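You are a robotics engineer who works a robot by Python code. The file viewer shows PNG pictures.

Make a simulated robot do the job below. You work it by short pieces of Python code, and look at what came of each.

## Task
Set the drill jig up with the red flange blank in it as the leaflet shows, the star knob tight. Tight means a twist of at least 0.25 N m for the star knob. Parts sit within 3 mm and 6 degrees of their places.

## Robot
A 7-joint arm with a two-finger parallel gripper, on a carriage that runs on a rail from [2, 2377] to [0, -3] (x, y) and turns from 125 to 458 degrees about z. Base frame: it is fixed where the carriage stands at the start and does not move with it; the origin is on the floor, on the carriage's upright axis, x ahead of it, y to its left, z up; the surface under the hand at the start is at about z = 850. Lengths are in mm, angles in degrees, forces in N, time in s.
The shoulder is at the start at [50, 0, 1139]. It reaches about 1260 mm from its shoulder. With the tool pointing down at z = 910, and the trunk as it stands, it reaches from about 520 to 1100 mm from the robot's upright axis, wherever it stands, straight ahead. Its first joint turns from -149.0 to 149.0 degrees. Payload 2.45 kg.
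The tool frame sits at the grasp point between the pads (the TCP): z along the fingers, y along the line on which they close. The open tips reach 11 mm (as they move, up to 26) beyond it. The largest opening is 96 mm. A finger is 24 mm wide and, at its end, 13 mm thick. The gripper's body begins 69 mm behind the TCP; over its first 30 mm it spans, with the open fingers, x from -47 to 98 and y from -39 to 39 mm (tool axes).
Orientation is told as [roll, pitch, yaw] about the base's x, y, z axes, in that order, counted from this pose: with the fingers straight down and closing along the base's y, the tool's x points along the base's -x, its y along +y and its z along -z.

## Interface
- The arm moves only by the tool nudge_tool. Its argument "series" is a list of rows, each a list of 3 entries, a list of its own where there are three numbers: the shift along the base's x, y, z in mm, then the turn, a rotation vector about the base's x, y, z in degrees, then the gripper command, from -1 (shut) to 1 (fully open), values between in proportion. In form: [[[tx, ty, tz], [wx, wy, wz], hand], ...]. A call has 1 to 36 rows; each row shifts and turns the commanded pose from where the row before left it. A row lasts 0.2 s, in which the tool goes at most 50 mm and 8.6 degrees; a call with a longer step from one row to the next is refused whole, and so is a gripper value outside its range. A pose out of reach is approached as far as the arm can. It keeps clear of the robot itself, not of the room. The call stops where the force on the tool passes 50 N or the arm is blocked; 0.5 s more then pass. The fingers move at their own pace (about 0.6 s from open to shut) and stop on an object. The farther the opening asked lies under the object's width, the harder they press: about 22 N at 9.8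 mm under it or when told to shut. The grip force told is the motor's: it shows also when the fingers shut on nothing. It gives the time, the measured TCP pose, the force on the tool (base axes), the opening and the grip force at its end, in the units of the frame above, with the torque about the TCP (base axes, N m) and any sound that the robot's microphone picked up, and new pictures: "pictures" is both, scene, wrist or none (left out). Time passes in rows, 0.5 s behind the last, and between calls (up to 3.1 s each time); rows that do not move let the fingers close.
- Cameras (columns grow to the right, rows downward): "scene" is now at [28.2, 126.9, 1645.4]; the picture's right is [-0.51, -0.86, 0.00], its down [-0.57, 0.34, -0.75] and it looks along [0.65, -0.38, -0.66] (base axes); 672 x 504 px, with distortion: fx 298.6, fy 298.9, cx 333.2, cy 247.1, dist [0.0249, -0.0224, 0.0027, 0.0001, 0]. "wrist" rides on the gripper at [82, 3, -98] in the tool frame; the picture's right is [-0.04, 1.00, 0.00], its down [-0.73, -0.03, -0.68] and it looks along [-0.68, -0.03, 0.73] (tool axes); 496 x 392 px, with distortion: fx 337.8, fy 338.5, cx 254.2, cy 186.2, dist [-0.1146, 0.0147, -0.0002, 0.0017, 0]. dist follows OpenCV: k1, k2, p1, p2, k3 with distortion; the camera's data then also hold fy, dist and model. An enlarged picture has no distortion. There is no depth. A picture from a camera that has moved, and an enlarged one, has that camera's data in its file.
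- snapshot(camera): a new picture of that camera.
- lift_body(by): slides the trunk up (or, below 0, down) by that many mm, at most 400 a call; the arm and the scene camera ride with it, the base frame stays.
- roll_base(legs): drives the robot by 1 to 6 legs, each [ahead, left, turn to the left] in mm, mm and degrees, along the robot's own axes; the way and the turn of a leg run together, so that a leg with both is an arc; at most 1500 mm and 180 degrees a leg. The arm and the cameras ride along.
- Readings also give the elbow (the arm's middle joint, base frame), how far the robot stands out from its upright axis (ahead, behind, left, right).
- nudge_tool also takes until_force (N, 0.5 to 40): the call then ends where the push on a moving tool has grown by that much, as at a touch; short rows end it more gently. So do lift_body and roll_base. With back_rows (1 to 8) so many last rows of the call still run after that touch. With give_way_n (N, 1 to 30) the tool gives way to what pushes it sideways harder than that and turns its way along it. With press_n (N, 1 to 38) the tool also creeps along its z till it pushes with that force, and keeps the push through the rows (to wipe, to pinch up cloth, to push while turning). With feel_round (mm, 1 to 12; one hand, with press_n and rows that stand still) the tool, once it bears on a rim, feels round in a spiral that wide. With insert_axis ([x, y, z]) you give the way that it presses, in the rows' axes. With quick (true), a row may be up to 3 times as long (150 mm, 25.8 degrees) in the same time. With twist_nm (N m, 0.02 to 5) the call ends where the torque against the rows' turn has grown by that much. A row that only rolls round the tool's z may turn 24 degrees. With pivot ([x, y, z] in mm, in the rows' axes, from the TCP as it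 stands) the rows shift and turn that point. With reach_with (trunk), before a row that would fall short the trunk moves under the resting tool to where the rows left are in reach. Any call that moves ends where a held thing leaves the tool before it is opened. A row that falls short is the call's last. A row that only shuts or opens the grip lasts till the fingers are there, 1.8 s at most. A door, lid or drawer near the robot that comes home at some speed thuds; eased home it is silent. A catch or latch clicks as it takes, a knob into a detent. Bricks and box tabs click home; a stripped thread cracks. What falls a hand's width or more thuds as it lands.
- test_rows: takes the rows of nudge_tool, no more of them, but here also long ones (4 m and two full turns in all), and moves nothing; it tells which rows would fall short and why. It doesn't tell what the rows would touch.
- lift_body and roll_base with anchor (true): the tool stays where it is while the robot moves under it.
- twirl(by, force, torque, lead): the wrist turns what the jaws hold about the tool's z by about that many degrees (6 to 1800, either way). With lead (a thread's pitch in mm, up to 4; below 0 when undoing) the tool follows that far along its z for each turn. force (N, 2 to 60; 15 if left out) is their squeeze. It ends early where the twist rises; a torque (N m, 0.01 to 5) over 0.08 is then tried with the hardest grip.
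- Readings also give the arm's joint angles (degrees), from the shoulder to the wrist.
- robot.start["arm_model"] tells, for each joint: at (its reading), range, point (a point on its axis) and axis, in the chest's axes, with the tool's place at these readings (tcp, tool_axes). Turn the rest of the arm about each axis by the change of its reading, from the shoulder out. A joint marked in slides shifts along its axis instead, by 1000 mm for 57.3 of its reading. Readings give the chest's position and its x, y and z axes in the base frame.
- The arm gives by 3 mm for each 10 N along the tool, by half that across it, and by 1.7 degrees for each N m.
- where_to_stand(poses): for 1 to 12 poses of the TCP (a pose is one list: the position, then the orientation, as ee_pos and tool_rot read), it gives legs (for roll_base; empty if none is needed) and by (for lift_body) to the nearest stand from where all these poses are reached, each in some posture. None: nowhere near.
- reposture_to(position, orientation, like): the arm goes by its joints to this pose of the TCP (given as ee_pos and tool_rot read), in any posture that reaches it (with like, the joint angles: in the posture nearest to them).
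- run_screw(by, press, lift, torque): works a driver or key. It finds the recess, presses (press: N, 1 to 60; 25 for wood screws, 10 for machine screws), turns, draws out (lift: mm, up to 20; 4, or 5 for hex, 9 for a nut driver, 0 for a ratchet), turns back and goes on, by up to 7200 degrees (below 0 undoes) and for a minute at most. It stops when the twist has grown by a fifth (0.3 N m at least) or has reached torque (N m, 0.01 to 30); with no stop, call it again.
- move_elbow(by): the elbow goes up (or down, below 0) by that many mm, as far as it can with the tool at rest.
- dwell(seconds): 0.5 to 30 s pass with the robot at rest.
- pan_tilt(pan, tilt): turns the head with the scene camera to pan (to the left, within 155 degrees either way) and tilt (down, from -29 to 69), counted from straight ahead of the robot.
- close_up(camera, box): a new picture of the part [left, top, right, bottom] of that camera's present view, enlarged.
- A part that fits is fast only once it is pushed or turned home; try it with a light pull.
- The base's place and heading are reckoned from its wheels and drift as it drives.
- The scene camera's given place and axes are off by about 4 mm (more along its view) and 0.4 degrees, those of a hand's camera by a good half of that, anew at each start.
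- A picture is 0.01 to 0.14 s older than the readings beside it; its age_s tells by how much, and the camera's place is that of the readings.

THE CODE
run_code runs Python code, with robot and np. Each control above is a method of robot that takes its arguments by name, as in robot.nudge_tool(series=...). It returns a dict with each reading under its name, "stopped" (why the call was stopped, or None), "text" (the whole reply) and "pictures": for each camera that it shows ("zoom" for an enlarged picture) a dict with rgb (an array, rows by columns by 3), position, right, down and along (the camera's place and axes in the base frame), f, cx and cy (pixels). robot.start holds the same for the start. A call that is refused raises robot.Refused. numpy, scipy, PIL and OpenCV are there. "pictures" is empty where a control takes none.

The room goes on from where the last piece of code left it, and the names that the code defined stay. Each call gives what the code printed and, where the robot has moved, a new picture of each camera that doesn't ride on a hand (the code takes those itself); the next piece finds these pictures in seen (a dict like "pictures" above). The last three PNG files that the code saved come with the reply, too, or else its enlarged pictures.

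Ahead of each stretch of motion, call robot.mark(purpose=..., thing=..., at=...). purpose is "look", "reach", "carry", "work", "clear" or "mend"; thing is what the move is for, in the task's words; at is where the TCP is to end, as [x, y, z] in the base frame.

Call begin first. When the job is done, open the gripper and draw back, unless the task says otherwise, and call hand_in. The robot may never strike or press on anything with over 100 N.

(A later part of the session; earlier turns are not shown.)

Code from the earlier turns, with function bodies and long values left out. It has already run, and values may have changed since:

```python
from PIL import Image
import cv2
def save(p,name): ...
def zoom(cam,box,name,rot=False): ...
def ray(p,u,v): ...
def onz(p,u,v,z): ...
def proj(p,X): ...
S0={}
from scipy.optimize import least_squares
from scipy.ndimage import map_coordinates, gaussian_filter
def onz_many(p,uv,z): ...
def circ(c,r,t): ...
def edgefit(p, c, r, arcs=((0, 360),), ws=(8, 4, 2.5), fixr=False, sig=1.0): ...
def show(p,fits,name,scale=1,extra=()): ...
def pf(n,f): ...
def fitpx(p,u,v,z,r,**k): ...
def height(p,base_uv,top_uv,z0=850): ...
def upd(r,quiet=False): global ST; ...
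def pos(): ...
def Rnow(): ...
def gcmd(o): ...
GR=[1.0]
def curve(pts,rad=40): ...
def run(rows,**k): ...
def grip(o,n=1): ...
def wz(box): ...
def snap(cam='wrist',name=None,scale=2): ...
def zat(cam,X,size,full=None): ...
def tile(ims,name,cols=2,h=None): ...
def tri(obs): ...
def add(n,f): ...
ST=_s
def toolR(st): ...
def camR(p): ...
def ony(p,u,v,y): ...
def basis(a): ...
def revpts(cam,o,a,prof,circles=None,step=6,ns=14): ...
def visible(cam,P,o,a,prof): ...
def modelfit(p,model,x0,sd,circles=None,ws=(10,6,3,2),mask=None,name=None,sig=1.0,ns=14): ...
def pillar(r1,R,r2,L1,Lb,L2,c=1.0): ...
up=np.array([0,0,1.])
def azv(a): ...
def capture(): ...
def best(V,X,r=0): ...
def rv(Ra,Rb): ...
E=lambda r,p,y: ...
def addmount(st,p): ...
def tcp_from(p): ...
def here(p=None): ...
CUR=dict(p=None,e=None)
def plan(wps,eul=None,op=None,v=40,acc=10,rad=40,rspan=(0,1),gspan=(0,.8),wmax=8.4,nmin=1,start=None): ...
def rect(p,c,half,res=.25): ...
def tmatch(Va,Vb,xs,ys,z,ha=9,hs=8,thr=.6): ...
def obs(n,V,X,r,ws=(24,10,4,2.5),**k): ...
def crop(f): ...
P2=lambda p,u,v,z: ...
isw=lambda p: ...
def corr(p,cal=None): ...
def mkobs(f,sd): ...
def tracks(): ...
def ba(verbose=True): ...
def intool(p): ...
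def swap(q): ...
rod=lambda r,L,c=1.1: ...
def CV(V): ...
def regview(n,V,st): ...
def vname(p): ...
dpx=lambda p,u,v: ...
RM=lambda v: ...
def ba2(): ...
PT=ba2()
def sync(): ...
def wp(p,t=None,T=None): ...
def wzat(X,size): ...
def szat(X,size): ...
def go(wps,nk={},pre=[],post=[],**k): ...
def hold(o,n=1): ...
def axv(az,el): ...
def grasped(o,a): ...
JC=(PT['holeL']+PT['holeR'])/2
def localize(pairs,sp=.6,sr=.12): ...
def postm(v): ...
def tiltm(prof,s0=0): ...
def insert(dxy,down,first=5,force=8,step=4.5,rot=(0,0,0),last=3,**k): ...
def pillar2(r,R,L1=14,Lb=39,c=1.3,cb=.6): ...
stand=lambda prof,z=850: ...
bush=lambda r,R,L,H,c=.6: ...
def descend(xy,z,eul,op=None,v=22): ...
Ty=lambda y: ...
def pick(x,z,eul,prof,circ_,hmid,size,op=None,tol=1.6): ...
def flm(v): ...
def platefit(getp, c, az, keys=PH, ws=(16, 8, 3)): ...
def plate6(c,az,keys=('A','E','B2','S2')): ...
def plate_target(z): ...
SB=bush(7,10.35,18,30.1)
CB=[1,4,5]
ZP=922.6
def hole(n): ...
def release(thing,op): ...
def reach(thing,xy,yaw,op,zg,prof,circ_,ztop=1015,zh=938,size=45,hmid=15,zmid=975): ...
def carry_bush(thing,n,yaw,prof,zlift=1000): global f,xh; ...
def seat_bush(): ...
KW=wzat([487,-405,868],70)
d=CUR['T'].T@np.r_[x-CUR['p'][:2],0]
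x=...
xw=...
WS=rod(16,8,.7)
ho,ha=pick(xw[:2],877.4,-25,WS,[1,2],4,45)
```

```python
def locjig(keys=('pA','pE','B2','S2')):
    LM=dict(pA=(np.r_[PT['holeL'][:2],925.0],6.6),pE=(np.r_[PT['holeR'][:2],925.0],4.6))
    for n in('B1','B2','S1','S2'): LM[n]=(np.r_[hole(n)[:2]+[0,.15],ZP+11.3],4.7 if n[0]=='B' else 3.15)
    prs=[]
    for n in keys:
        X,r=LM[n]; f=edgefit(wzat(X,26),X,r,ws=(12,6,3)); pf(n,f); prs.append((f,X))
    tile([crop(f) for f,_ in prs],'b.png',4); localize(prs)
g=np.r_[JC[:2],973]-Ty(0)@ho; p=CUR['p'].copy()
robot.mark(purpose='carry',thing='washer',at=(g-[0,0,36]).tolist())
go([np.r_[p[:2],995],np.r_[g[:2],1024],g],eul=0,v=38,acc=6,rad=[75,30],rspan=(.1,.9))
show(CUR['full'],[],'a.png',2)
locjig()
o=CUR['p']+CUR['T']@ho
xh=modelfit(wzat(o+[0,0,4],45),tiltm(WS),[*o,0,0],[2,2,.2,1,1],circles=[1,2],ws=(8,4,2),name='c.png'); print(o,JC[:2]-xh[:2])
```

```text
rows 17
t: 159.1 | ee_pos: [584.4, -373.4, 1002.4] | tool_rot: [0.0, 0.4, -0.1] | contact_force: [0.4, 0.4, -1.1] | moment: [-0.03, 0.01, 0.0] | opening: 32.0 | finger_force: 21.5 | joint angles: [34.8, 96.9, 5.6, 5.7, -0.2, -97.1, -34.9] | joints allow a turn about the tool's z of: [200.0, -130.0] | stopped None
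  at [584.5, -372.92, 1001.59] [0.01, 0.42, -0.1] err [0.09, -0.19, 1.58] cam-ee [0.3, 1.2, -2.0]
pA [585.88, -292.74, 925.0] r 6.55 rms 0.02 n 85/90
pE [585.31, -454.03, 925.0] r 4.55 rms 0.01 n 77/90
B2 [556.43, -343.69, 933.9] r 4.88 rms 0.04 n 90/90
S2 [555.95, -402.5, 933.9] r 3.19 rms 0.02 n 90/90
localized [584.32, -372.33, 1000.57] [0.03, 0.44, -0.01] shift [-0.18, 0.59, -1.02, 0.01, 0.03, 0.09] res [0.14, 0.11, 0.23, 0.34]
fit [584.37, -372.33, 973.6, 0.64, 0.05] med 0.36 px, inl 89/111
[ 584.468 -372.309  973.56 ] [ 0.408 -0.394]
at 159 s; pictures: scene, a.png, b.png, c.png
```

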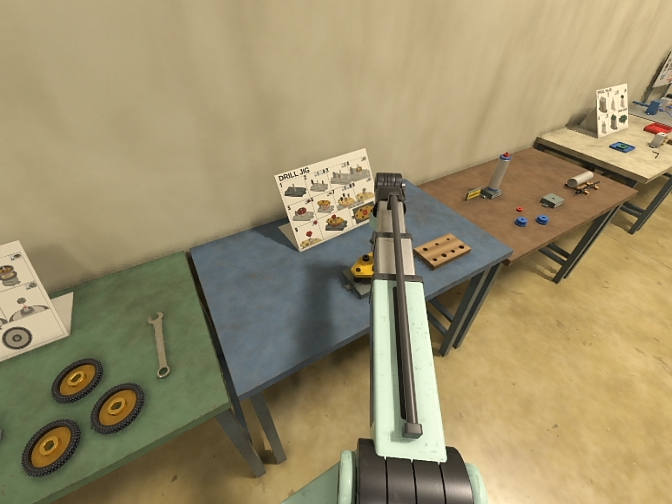

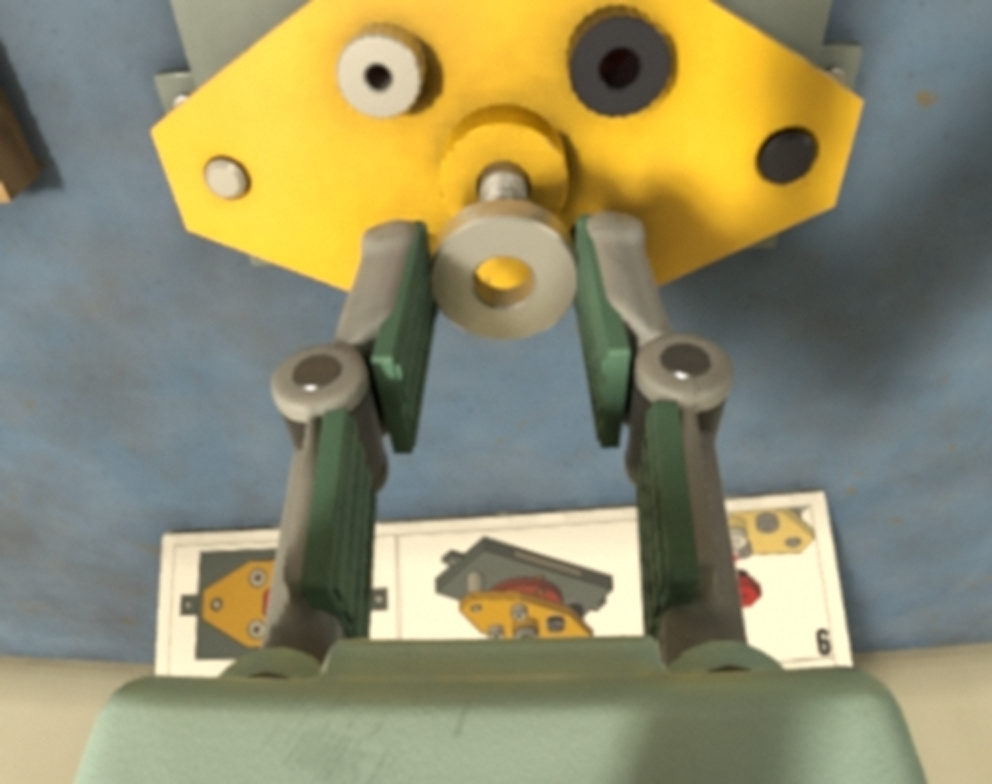

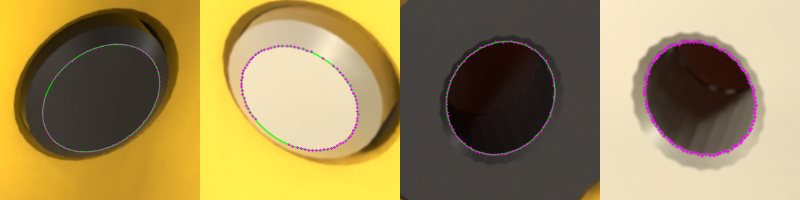

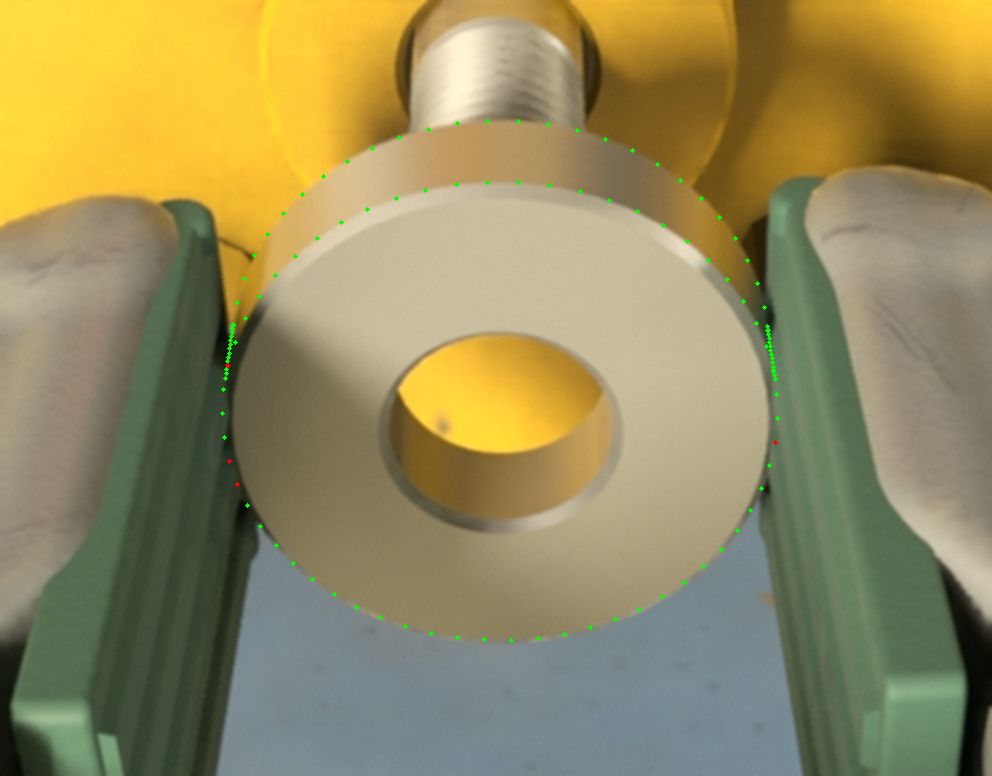

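```python
insert([.2,-.4],xh[2]-936.6+1.6,first=6,step=4.5,force=5,rot=(0,-.45,0))
o=CUR['p']+CUR['T']@ho; print(o)
save(wzat(o+[0,0,8],60),'a.png')
tile([S0['knob']['rgb'],KW['rgb']],'b.png',h=1012); print(KW['rgb'].shape,S0['knob']['rgb'].shape)
```

```text
t: 161.5 | ee_pos: [583.9, -372.6, 963.3] | tool_rot: [0.0, -0.4, 0.0] | contact_force: [0.2, -0.2, 1.8] | moment: [-0.04, 0.0, 0.01] | opening: 32.0 | finger_force: 21.9 | joint angles: [35.0, 93.6, 5.5, 5.5, 0.3, -93.4, -35.0] | joints allow a turn about the tool's z of: [200.0, -130.0] | stopped None
  at [583.97, -372.77, 963.54] [0.03, -0.34, -0.05] moved [-0.35, -0.44, -37.03]
[ 584.488 -372.75   936.53 ]
(388, 496, 3) (506, 672, 3)
at 161 s; pictures: scene, a.png
```

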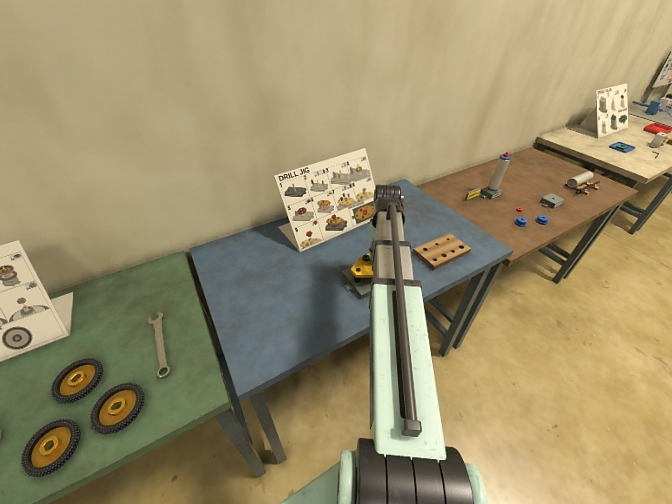

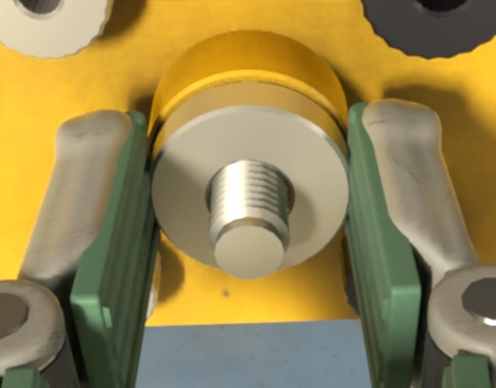

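```python
Image.fromarray(cv2.resize(S0['knob']['rgb'][150:340,250:440],None,fx=5,fy=5,interpolation=cv2.INTER_CUBIC)).save('k1.png')
show(KW,[],'k2.png',2);
```

```text
at 161 s; pictures: k1.png, k2.png
```

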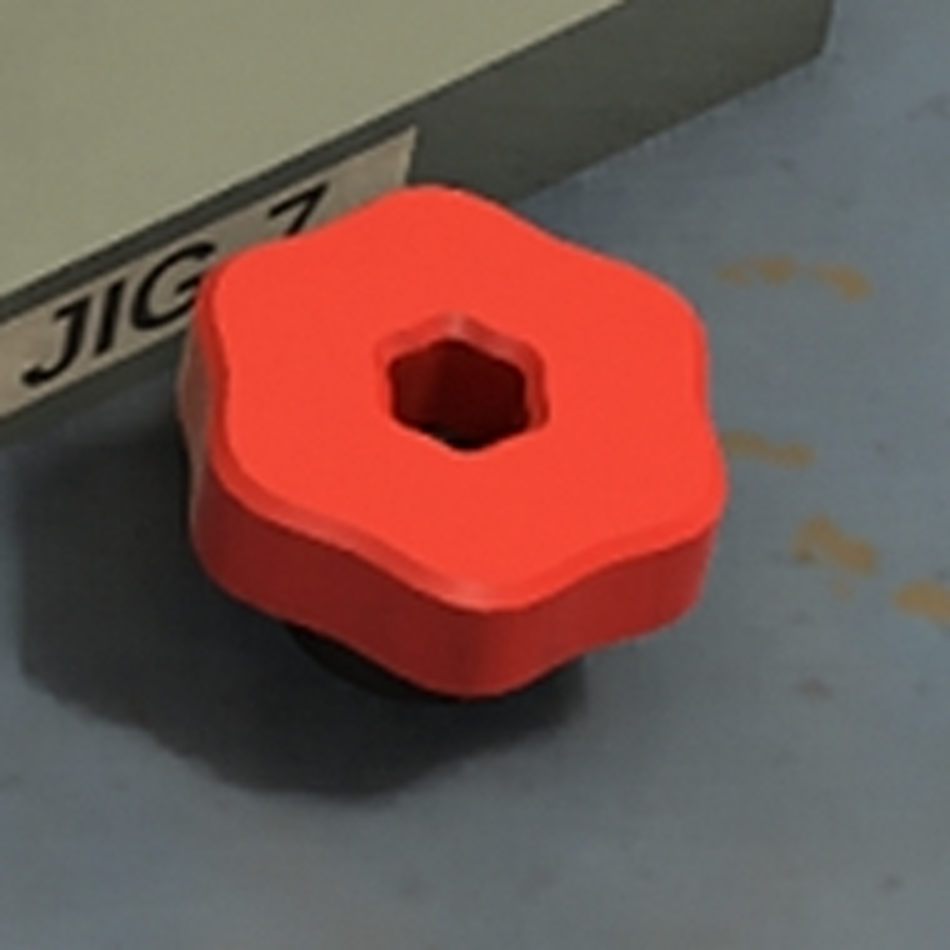

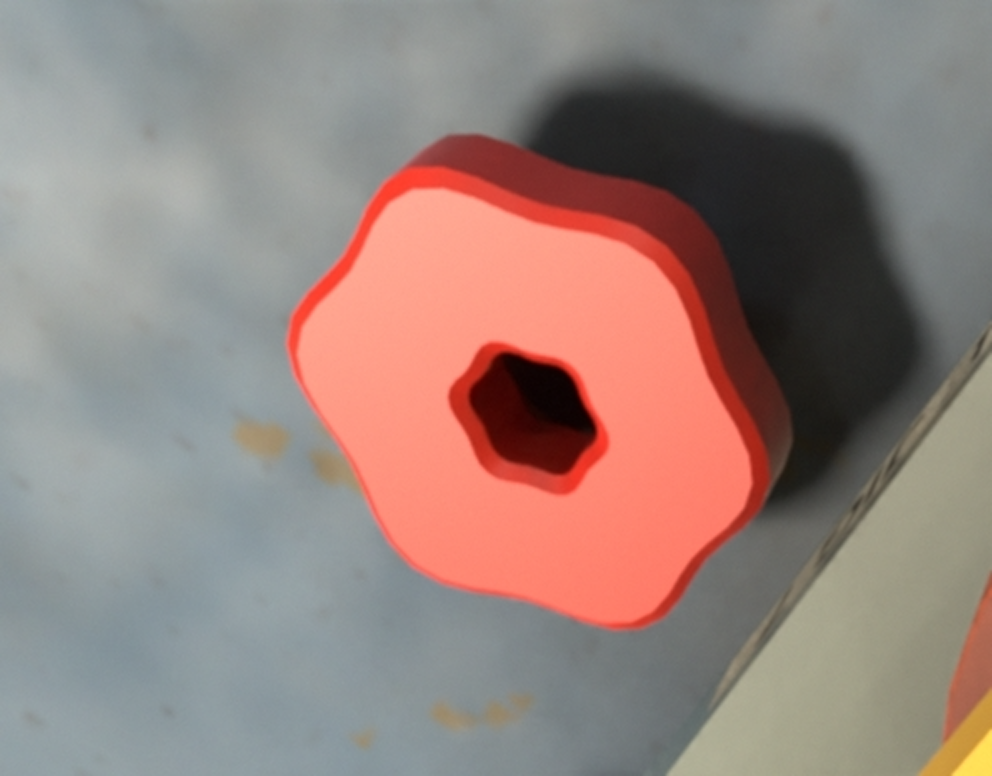

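```python
def star(v,z,t): r=v[2]+v[3]*np.cos(6*(t-np.radians(v[4]))); return np.stack([v[0]+r*np.cos(t),v[1]+r*np.sin(t),np.full(len(t),z)],1)
def starfit(p,v,z,ws=(14,7,3),name=None,mask=None):
    im=[gaussian_filter(np.sqrt(p['rgb'][:,:,k].astype(float)+4),1) for k in range(3)]; t=np.radians(np.arange(0,360,2.)); v=np.array(v,float)
    for w in ws:
        S=star(v,z,t); q=proj(p,S); tg=proj(p,star(v,z,t+1e-3))-q; tg/=np.linalg.norm(tg,axis=1)[:,None]; n=np.stack([tg[:,1],-tg[:,0]],1)
        s=np.arange(-w-.5,w+.51,.25); P=q[:,None,:]+n[:,None,:]*s[None,:,None]
        g=np.sqrt(sum(np.gradient(map_coordinates(i,[P[...,1],P[...,0]],order=3,mode='nearest'),axis=1)**2 for i in im))
        k=np.argmax(g*np.exp(-.5*(s/(1.2*w))**2),1); e=P[np.arange(len(t)),k]; ok=(k>0)&(k<len(s)-1)
        if mask is not None: ok&=mask(S)
        X=onz_many(p,e[ok],z)
        fn=lambda v:np.hypot(X[:,0]-v[0],X[:,1]-v[1])-v[2]-v[3]*np.cos(6*(np.arctan2(X[:,1]-v[1],X[:,0]-v[0])-np.radians(v[4])))
        v=least_squares(fn,v,loss='cauchy',f_scale=.05*w).x
    print('star',np.round(v,2),'med',np.median(np.abs(fn(v))).round(2))
    if name:
        o=cv2.resize(p['rgb'],None,fx=2,fy=2,interpolation=cv2.INTER_CUBIC)
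        for qq in proj(p,star(v,z,t)): cv2.circle(o,(int(round(qq[0]*2+.5)),int(round(qq[1]*2+.5))),2,(0,255,0),-1)
        Image.fromarray(o).save(name)
    return v
ks=S0['knob']
X,e_=tri([dict(p=ks,c=onz(ks,250+462/5-.4,150+382/5-.4,875)),dict(p=KW,c=P2(KW,529,418,875))]); print(X,e_)
l=P2(KW,298,345,X[2])-X; ph=np.degrees(np.arctan2(l[1],l[0])); print(np.linalg.norm(l),ph)
vk=starfit(KW,[X[0],X[1],np.linalg.norm(l)-1.7,1.7,ph],X[2],name='a.png')
print(height(ks,(250+487/5,150+608/5),(250+472/5,150+697/5),X[2]-1.3))
show(ks,[],'b.png',2,extra=[((X[0],X[1],850),15),(X,vk[2]+vk[3])]);
```

```text
[ 490.818 -404.304  879.675] [0.26, 0.26]
21.542549131885707 -156.83624462152625
star [ 490.91 -404.49   20.8     1.26 -154.34] med 0.08
(array([ 471.188, -391.405,  878.375]), array([ 470.837, -391.704,  867.145]))
at 161 s; pictures: a.png, b.png
```

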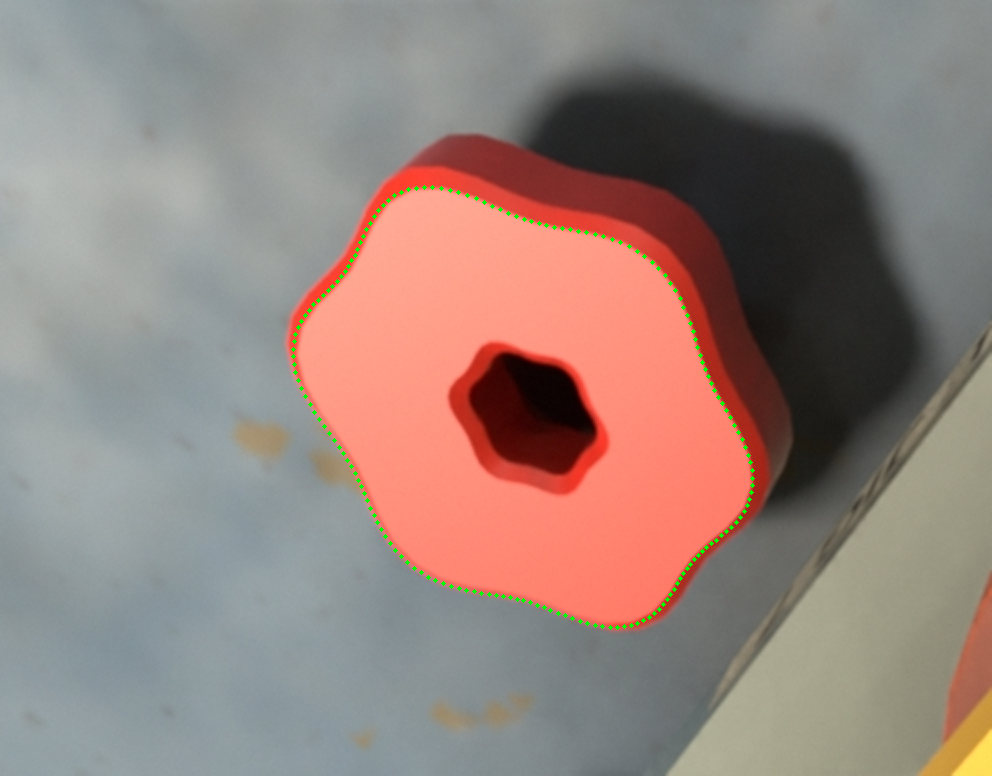

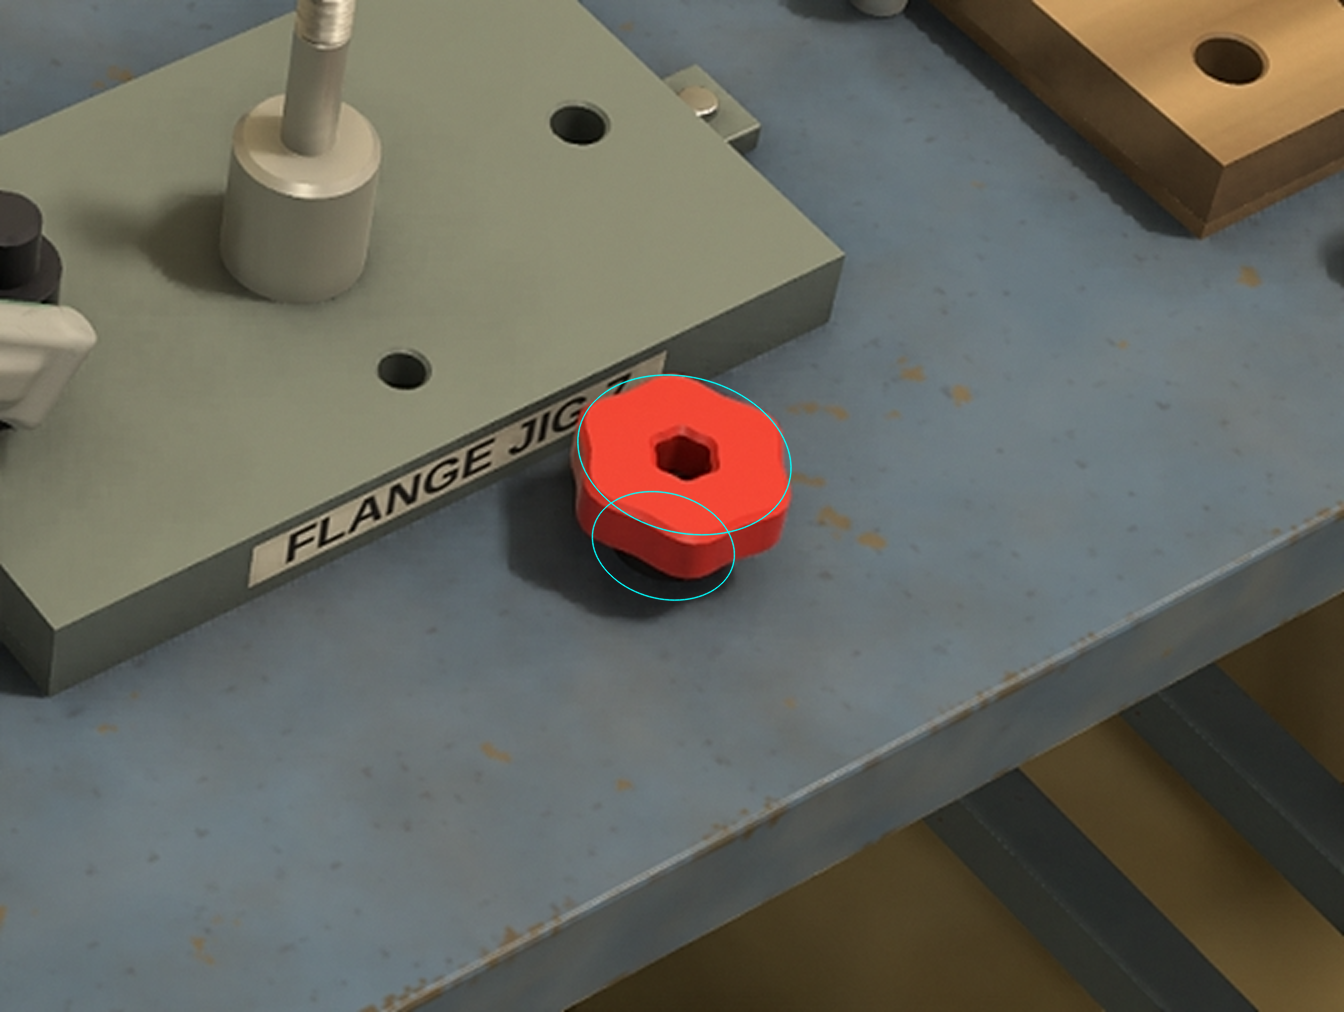

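```python
release('washer',44)
p=CUR['p'].copy()
robot.mark(purpose='reach',thing='star knob',at=[vk[0],vk[1],890])
go([np.r_[p[:2],1008],[vk[0],vk[1],1000],[vk[0],vk[1],945]],eul=25.7,op=52,v=30,acc=7,rad=[20,26],gspan=(.3,.8),rspan=(.2,.9))
show(CUR['full'],[],'a.png',2)
vk2=starfit(wzat([vk[0],vk[1],875],60),vk,880,name='b.png')
```

```text
t: 162.2 | ee_pos: [584.8, -372.1, 961.6] | tool_rot: [-0.1, -0.4, 0.0] | contact_force: [0.2, 1.4, 0.0] | mean force: [0.27, 0.08, 1.64] | moment: [-0.03, -0.05, 0.0] | opening: 44.1 | finger_force: 0.0 | joint angles: [35.0, 93.5, 5.5, 5.5, 0.2, -93.2, -35.0] | joints allow a turn about the tool's z of: [200.0, -130.0] | stopped None
rows 11
t: 164.8 | ee_pos: [490.3, -405.8, 945.1] | tool_rot: [0.1, 0.0, 25.4] | contact_force: [-0.1, 0.5, 0.1] | moment: [0.02, -0.01, 0.03] | opening: 51.7 | finger_force: 0.1 | joint angles: [42.7, 92.2, 4.0, 4.0, 0.1, -92.3, -68.1] | joints allow a turn about the tool's z of: [240.0, -100.0] | stopped None
  at [490.59, -405.71, 945.23] [0.12, 0.02, 25.4] err [-0.32, -1.22, 0.23] cam-ee [0.7, 0.2, 0.3]
star [ 489.84 -406.28   21.67    1.31 -154.34] med 0.04
at 165 s; pictures: scene, a.png, b.png
```

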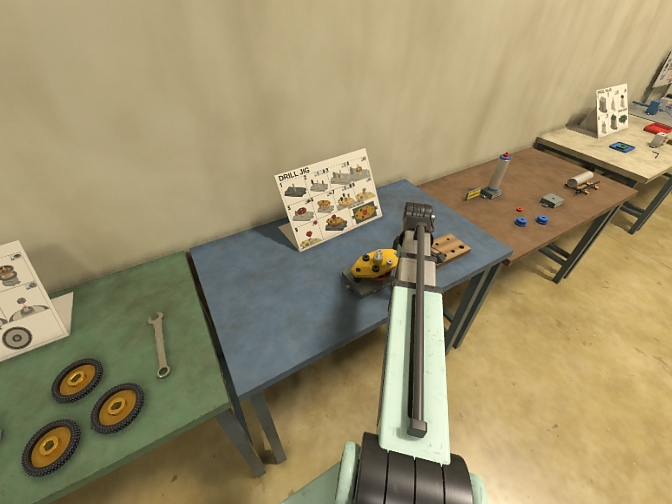

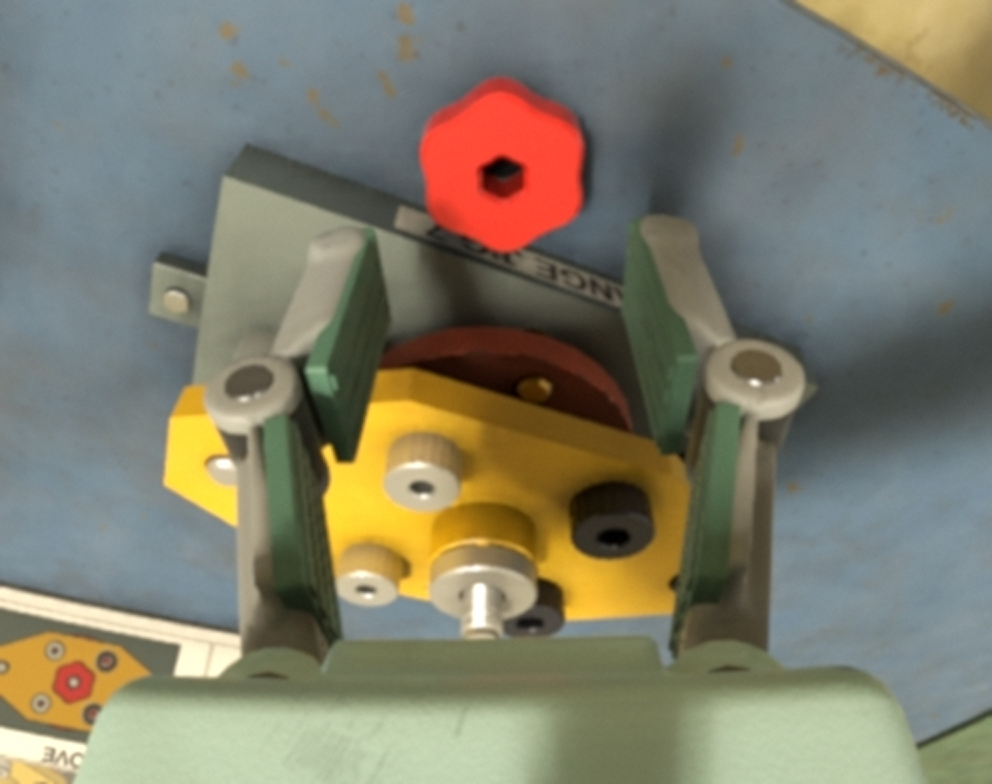

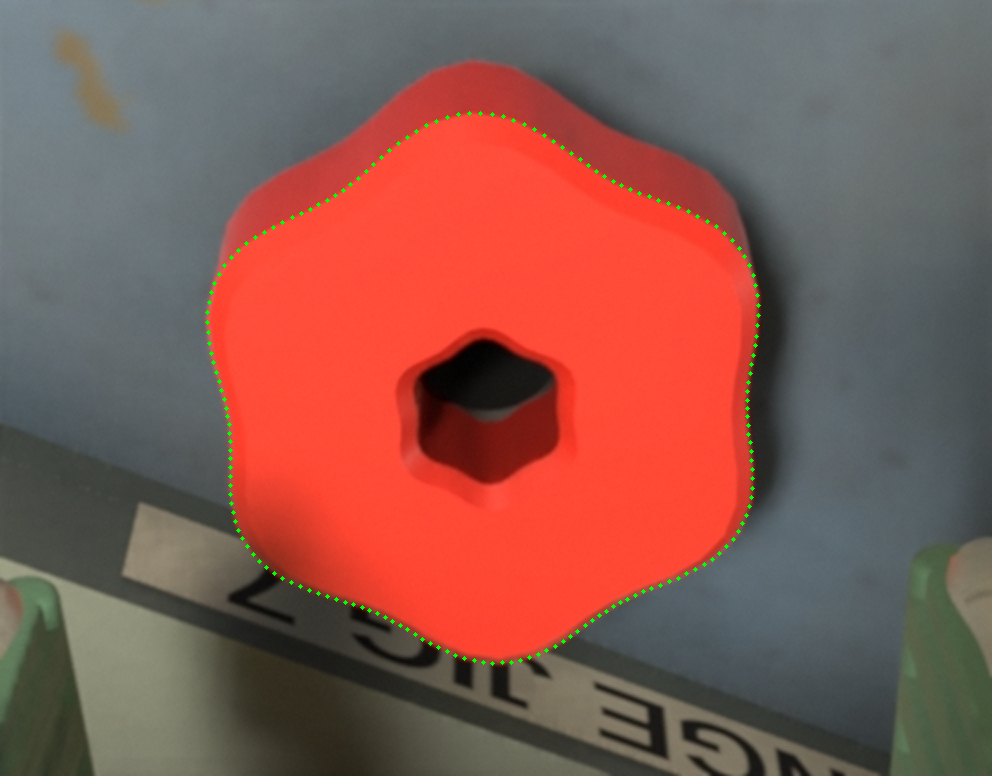

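```python
vk2=starfit(wzat([vk[0],vk[1],875],60),vk2,878.7,ws=(10,5,3))
descend(vk2[:2],890,25.7,v=18)
vk3=starfit(wzat([vk2[0],vk2[1],875],60),vk2,878.7,ws=(10,5,3),name='c.png')
d=CUR['T'].T@np.r_[vk3[:2]-CUR['p'][:2],0]; print('offset in tool',d)
if abs(d[1])<1.6 and abs(d[0])<1.0:
    grip(0); sync()
    vk3=starfit(wzat([vk2[0],vk2[1],875],60),vk3,878.7,ws=(10,5,3),name='c.png')
    ho,_=grasped([vk3[0],vk3[1],850],up); print(ho)
```

```text
star [ 490.44 -406.03   21.84    1.32 -154.34] med 0.04
rows 6
t: 166.3 | ee_pos: [491.1, -406.8, 889.9] | tool_rot: [0.1, 0.0, 25.8] | contact_force: [0.0, 0.8, -0.1] | moment: [-0.02, -0.01, -0.03] | opening: 51.7 | finger_force: 0.1 | joint angles: [42.6, 87.0, 4.0, 4.0, 0.1, -87.0, -68.5] | joints allow a turn about the tool's z of: [240.0, -100.0] | stopped None
  at [491.3, -406.3, 889.97] [0.12, 0.01, 25.83] err [0.86, -0.27, -0.03] cam-ee [0.5, 1.2, 0.2]
star [ 490.42 -407.28   21.78    1.31 -154.34] med 0.03
offset in tool [ 1.221 -0.501 -0.001]
at 166 s; pictures: scene, c.png
```

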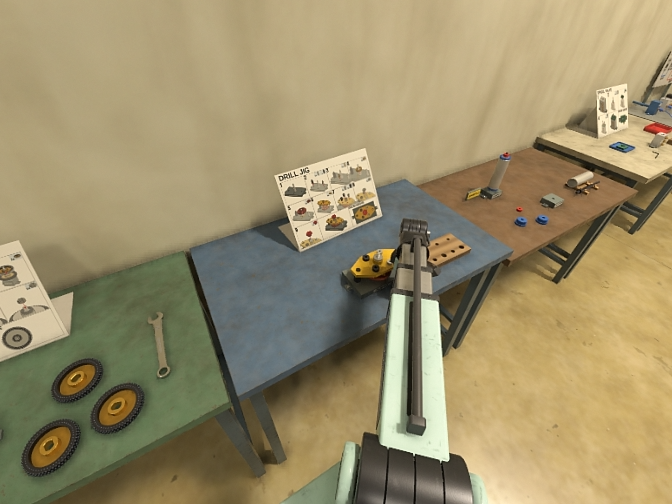

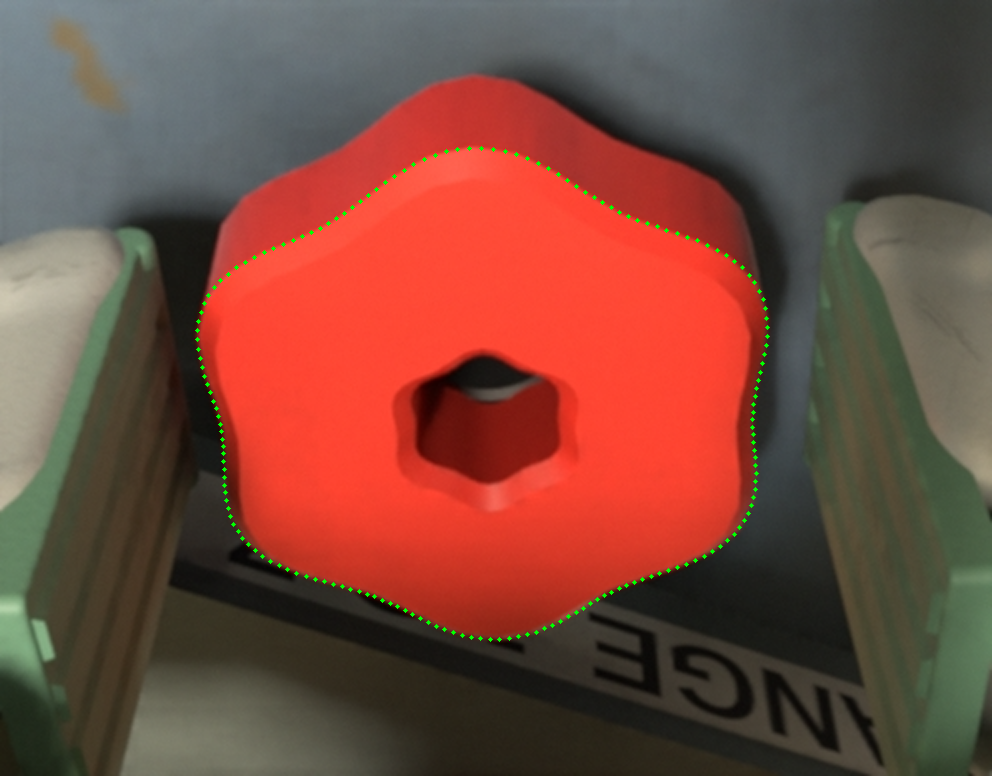

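```python
run([[[-.8,-.85,0],[0,0,-.15],gcmd(49)]]+hold(0)); sync()
vk3=starfit(wzat([vk2[0],vk2[1],875],60),np.r_[CUR['p'][:2],vk3[2:]],878.7,ws=(12,5,3),name='c.png')
def knobpos(v,z,R=21.83):
    o=wp(CUR['full'])['position']; return o+(np.r_[v[:2],z]-o)*R/v[2]-[0,0,28.7]
kb=knobpos(vk3,878.7); ho,_=grasped(kb,up); print(kb,ho,CUR['e'])
```

```text
t: 167.3 | ee_pos: [490.1, -406.2, 889.7] | tool_rot: [0.1, 0.0, 25.8] | contact_force: [0.3, 0.0, 0.4] | moment: [-0.03, 0.01, 0.03] | opening: 46.7 | finger_force: 21.8 | joint angles: [42.7, 87.0, 4.0, 4.0, 0.1, -87.0, -68.6] | joints allow a turn about the tool's z of: [240.0, -100.0] | stopped None
star [ 488.87 -406.56   21.71    1.3  -154.6 ] med 0.04
[ 489.303 -406.376  849.371] [ 0.766  0.009 40.252] [ 0.08   0.066 25.818]
at 167 s; pictures: scene, c.png
```

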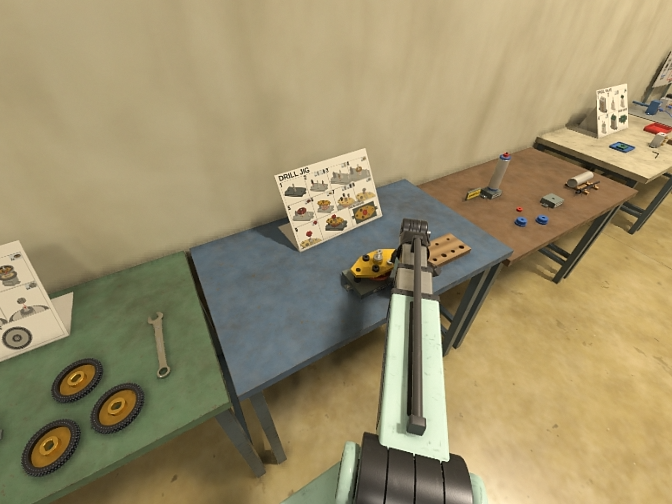

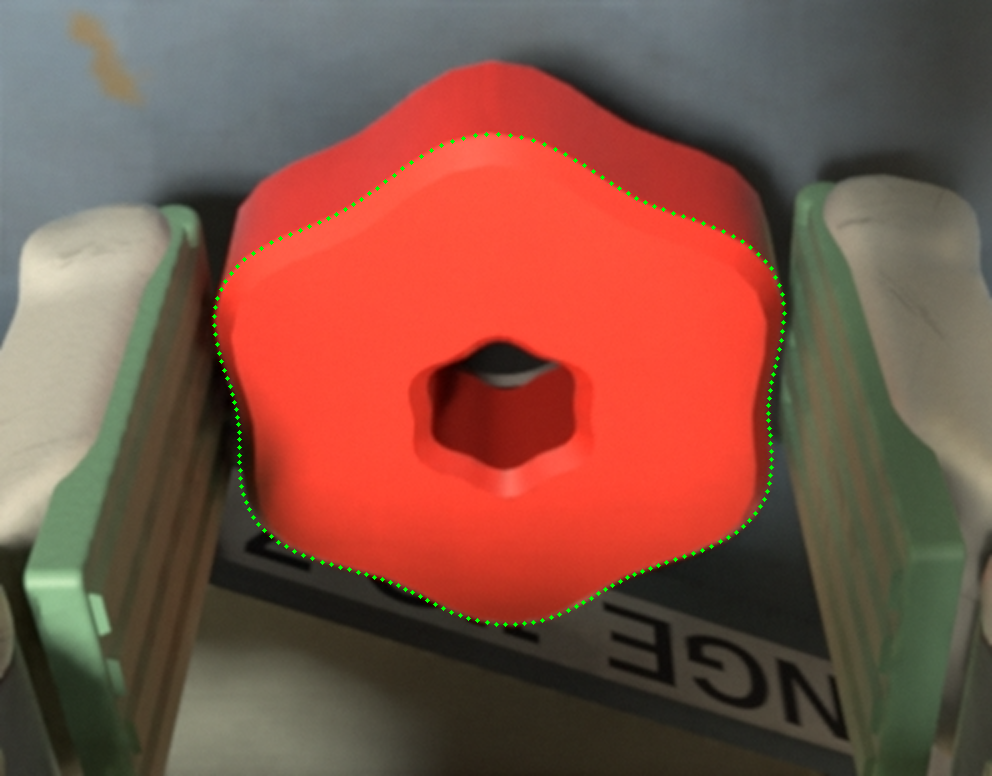

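```python
g=np.r_[JC[:2],971]-Ty(26)@ho; p=CUR['p'].copy()
robot.mark(purpose='carry',thing='star knob',at=(g-[0,0,16]).tolist())
go([np.r_[p[:2],1026],np.r_[g[:2],1030],g],eul=26,v=30,acc=6,rad=[36,24])
show(CUR['full'],[],'a.png',2)
locjig(('pA','pE','B2','S2'))
o=CUR['p']+CUR['T']@ho
vk3=starfit(wzat(o+[0,0,25],60),np.r_[o[:2],vk3[2:]],o[2]+28.7,ws=(12,5,3),name='c.png'); kb=knobpos(vk3,o[2]+28.7); print(o,kb,JC[:2]-kb[:2])
```

```text
rows 13
t: 170.3 | ee_pos: [585.1, -372.9, 1012.1] | tool_rot: [0.1, -0.1, 25.8] | contact_force: [-1.0, -0.1, -1.1] | moment: [0.0, -0.01, -0.04] | opening: 46.7 | finger_force: 21.4 | joint angles: [34.9, 97.8, 5.7, 5.7, 0.1, -97.9, -60.8] | joints allow a turn about the tool's z of: [230.0, -110.0] | stopped None
  at [585.12, -372.66, 1012.25] [0.09, -0.04, 25.84] err [-0.35, -0.27, 1.0] cam-ee [0.0, 0.6, 0.4]
pA [585.57, -292.19, 925.0] r 6.53 rms 0.02 n 84/90
pE [585.21, -453.23, 925.0] r 4.54 rms 0.01 n 88/90
B2 [556.23, -343.19, 933.9] r 4.86 rms 0.04 n 90/90
S2 [555.83, -401.87, 933.9] r 3.19 rms 0.02 n 90/90
localized [584.98, -372.5, 1011.48] [0.09, -0.01, 25.87] shift [-0.14, 0.16, -0.77, -0.01, 0.03, 0.03] res [0.1, 0.14, 0.18, 0.34]
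star [ 584.06 -372.83   21.65    1.33 -154.47] med 0.06
[ 584.265 -372.758  971.23 ] [ 584.685 -372.558  970.313] [ 0.088 -0.164]
at 170 s; pictures: scene, a.png, b.png, c.png
```

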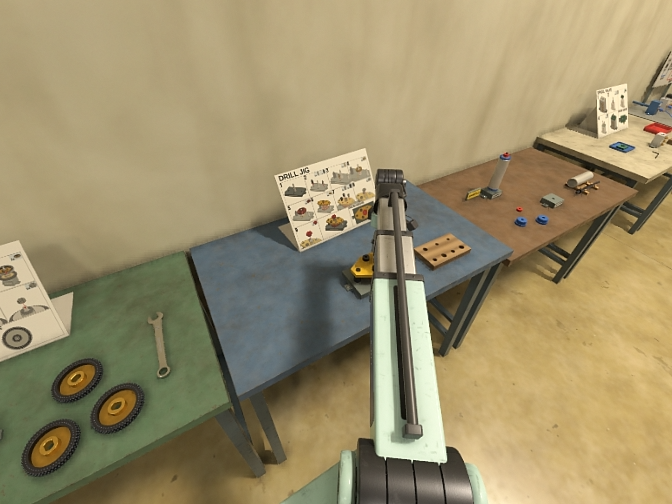

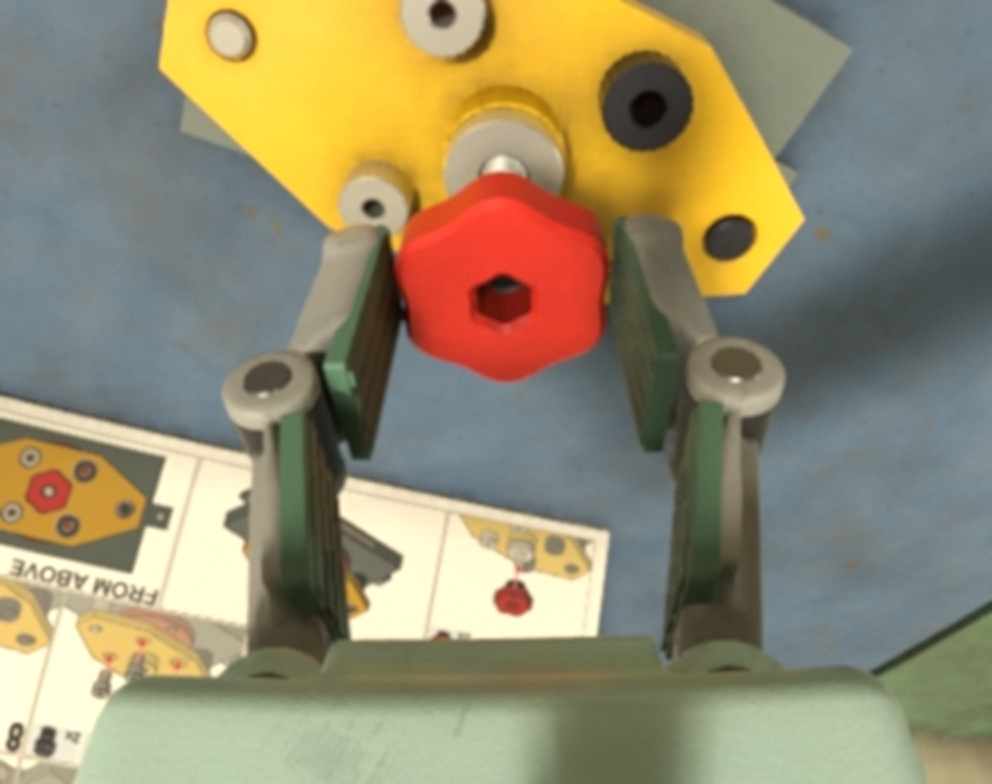

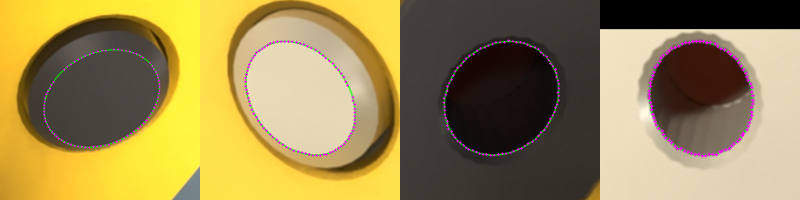

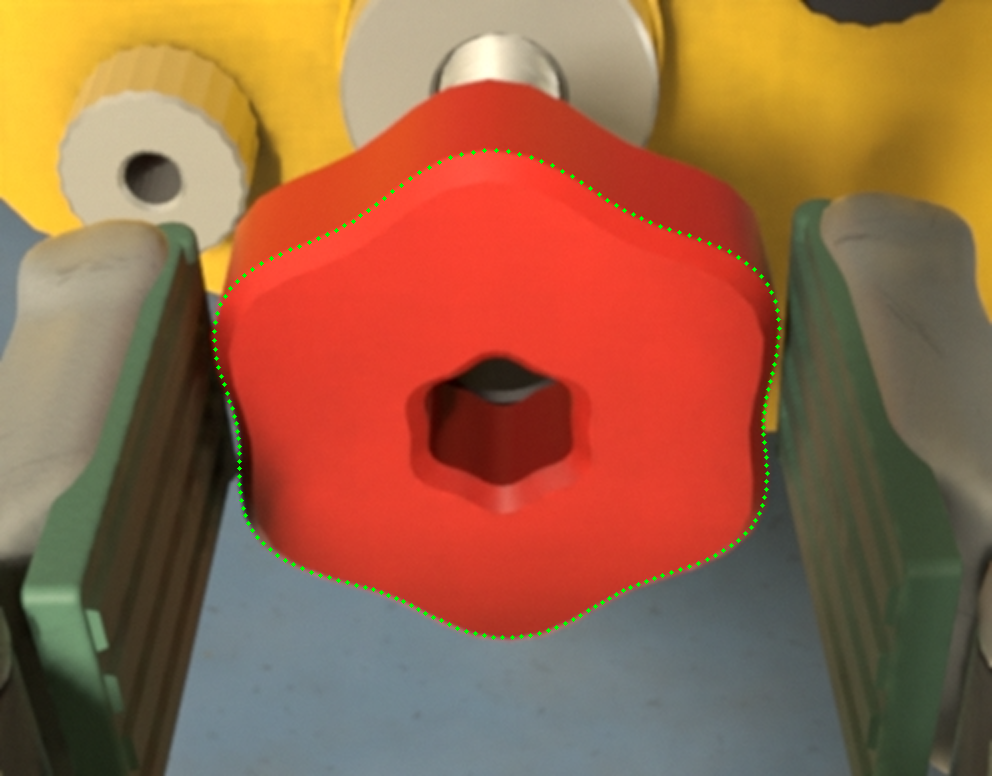

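```python
insert([.3,0],24,first=5,step=2.5,force=4)
locjig(('pA','pE','B2'))
o=CUR['p']+CUR['T']@ho
vk3=starfit(wzat(o+[0,0,25],60),np.r_[o[:2],vk3[2:]],o[2]+28.7,ws=(12,5,3)); kb=knobpos(vk3,o[2]+28.7,21.71); print(o,kb)
show(CUR['full'],[],'a.png',2);
```

```text
t: 173.0 | ee_pos: [584.5, -372.0, 991.9] | tool_rot: [0.1, 0.2, 25.9] | contact_force: [-2.8, -0.8, 1.3] | moment: [-0.02, 0.01, 0.02] | opening: 46.7 | finger_force: 21.7 | joint angles: [34.9, 96.1, 5.6, 5.6, -0.2, -96.2, -60.7] | joints allow a turn about the tool's z of: [230.0, -110.0] | stopped in row 11: the force on the tool changed by as much as was asked; the commanded pose now lies on the row's line, as far along as the tool got | stopped stopped in row 11: the force on the tool changed by as much as was asked; the commanded pose now lies on the row's line, as far along as the tool got
  at [584.3, -372.48, 991.83] [0.12, 0.26, 25.84] moved [-0.68, 0.02, -19.65]
pA [585.14, -291.81, 925.0] r 6.53 rms 0.02 n 82/90
pE [585.05, -452.84, 925.0] r 4.86 rms 0.07 n 53/90
B2 [555.84, -342.76, 933.9] r 4.86 rms 0.04 n 90/90
localized [584.34, -372.91, 991.18] [0.17, 0.24, 25.82] shift [0.05, -0.43, -0.65, 0.05, 0.0, -0.03] res [0.08, 0.1, 0.19]
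star [ 583.01 -373.39   21.62    1.32 -154.55] med 0.04
[ 583.446 -373.207  950.934] [ 583.308 -373.256  950.483]
at 173 s; pictures: scene, b.png, a.png
```

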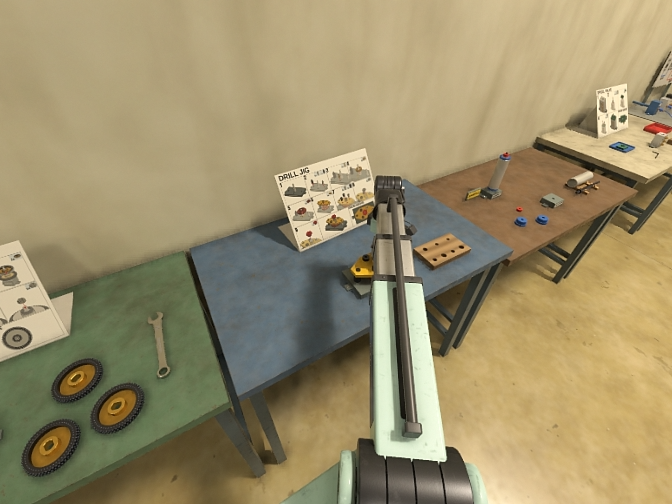

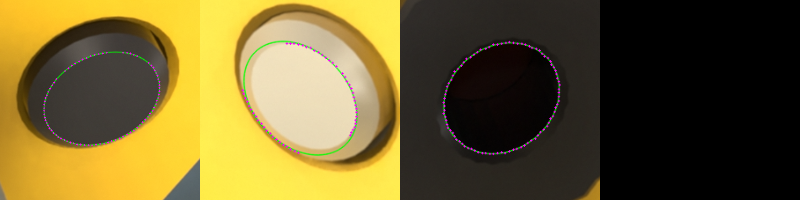

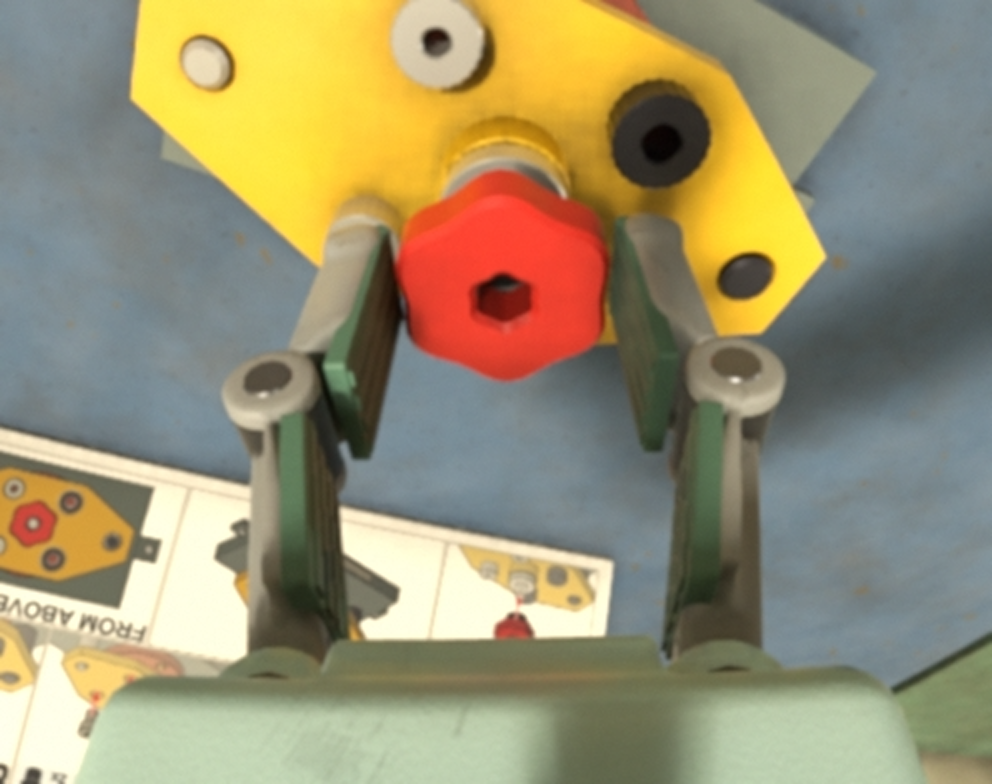

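```python
def knob_top(ph,zg,name='c.png'):
    # height at which the star's upper edge is centred on the stud
    X=np.r_[JC[:2],zg]; pz=wzat(X,60); v=starfit(pz,[X[0],X[1],22.1,1.33,ph],zg,ws=(22,12,5,3),name=name)
    o=pz['position']; d=np.r_[v[:2],zg]-o; t=((JC-o)[:2]@d[:2])/(d[:2]@d[:2]); print('edge at',o+t*d,'r',v[2]*t,'phase',v[4]%60); return (o+t*d)[2],v[4]
z0_,ph0=knob_top(-154.5,977.3)
robot.mark(purpose='work',thing='star knob',at=[JC[0],JC[1],985.5])
r=upd(robot.twirl(by=360,force=20,torque=0.35,lead=2)); GR[0]=gcmd(ST['opening']); sync(); print(CUR['p'],CUR['e'])
show(CUR['full'],[],'a.png',2);
```

```text
star [ 584.58 -372.71   22.07    1.34 -154.53] med 0.04
edge at [ 584.739 -372.642  977.062] r 22.11693451777181 phase 25.471200927903595
t: 185.7 | ee_pos: [585.3, -373.4, 990.8] | tool_rot: [-0.1, -0.2, -154.0] | contact_force: [-0.2, 0.4, 1.1] | mean force: [0.03, -0.06, 0.11] | moment: [0.01, -0.05, 0.02] | opening: 70.1 | finger_force: 0.1 | joint angles: [34.9, 95.9, 5.6, 5.6, -0.1, -96.2, 119.2] | fingers rolled: 360.0 | strokes: 3 | stopped None
[ 585.197 -373.466  990.355] [  -0.14    -0.161 -154.065]
at 186 s; pictures: scene, c.png, a.png
```

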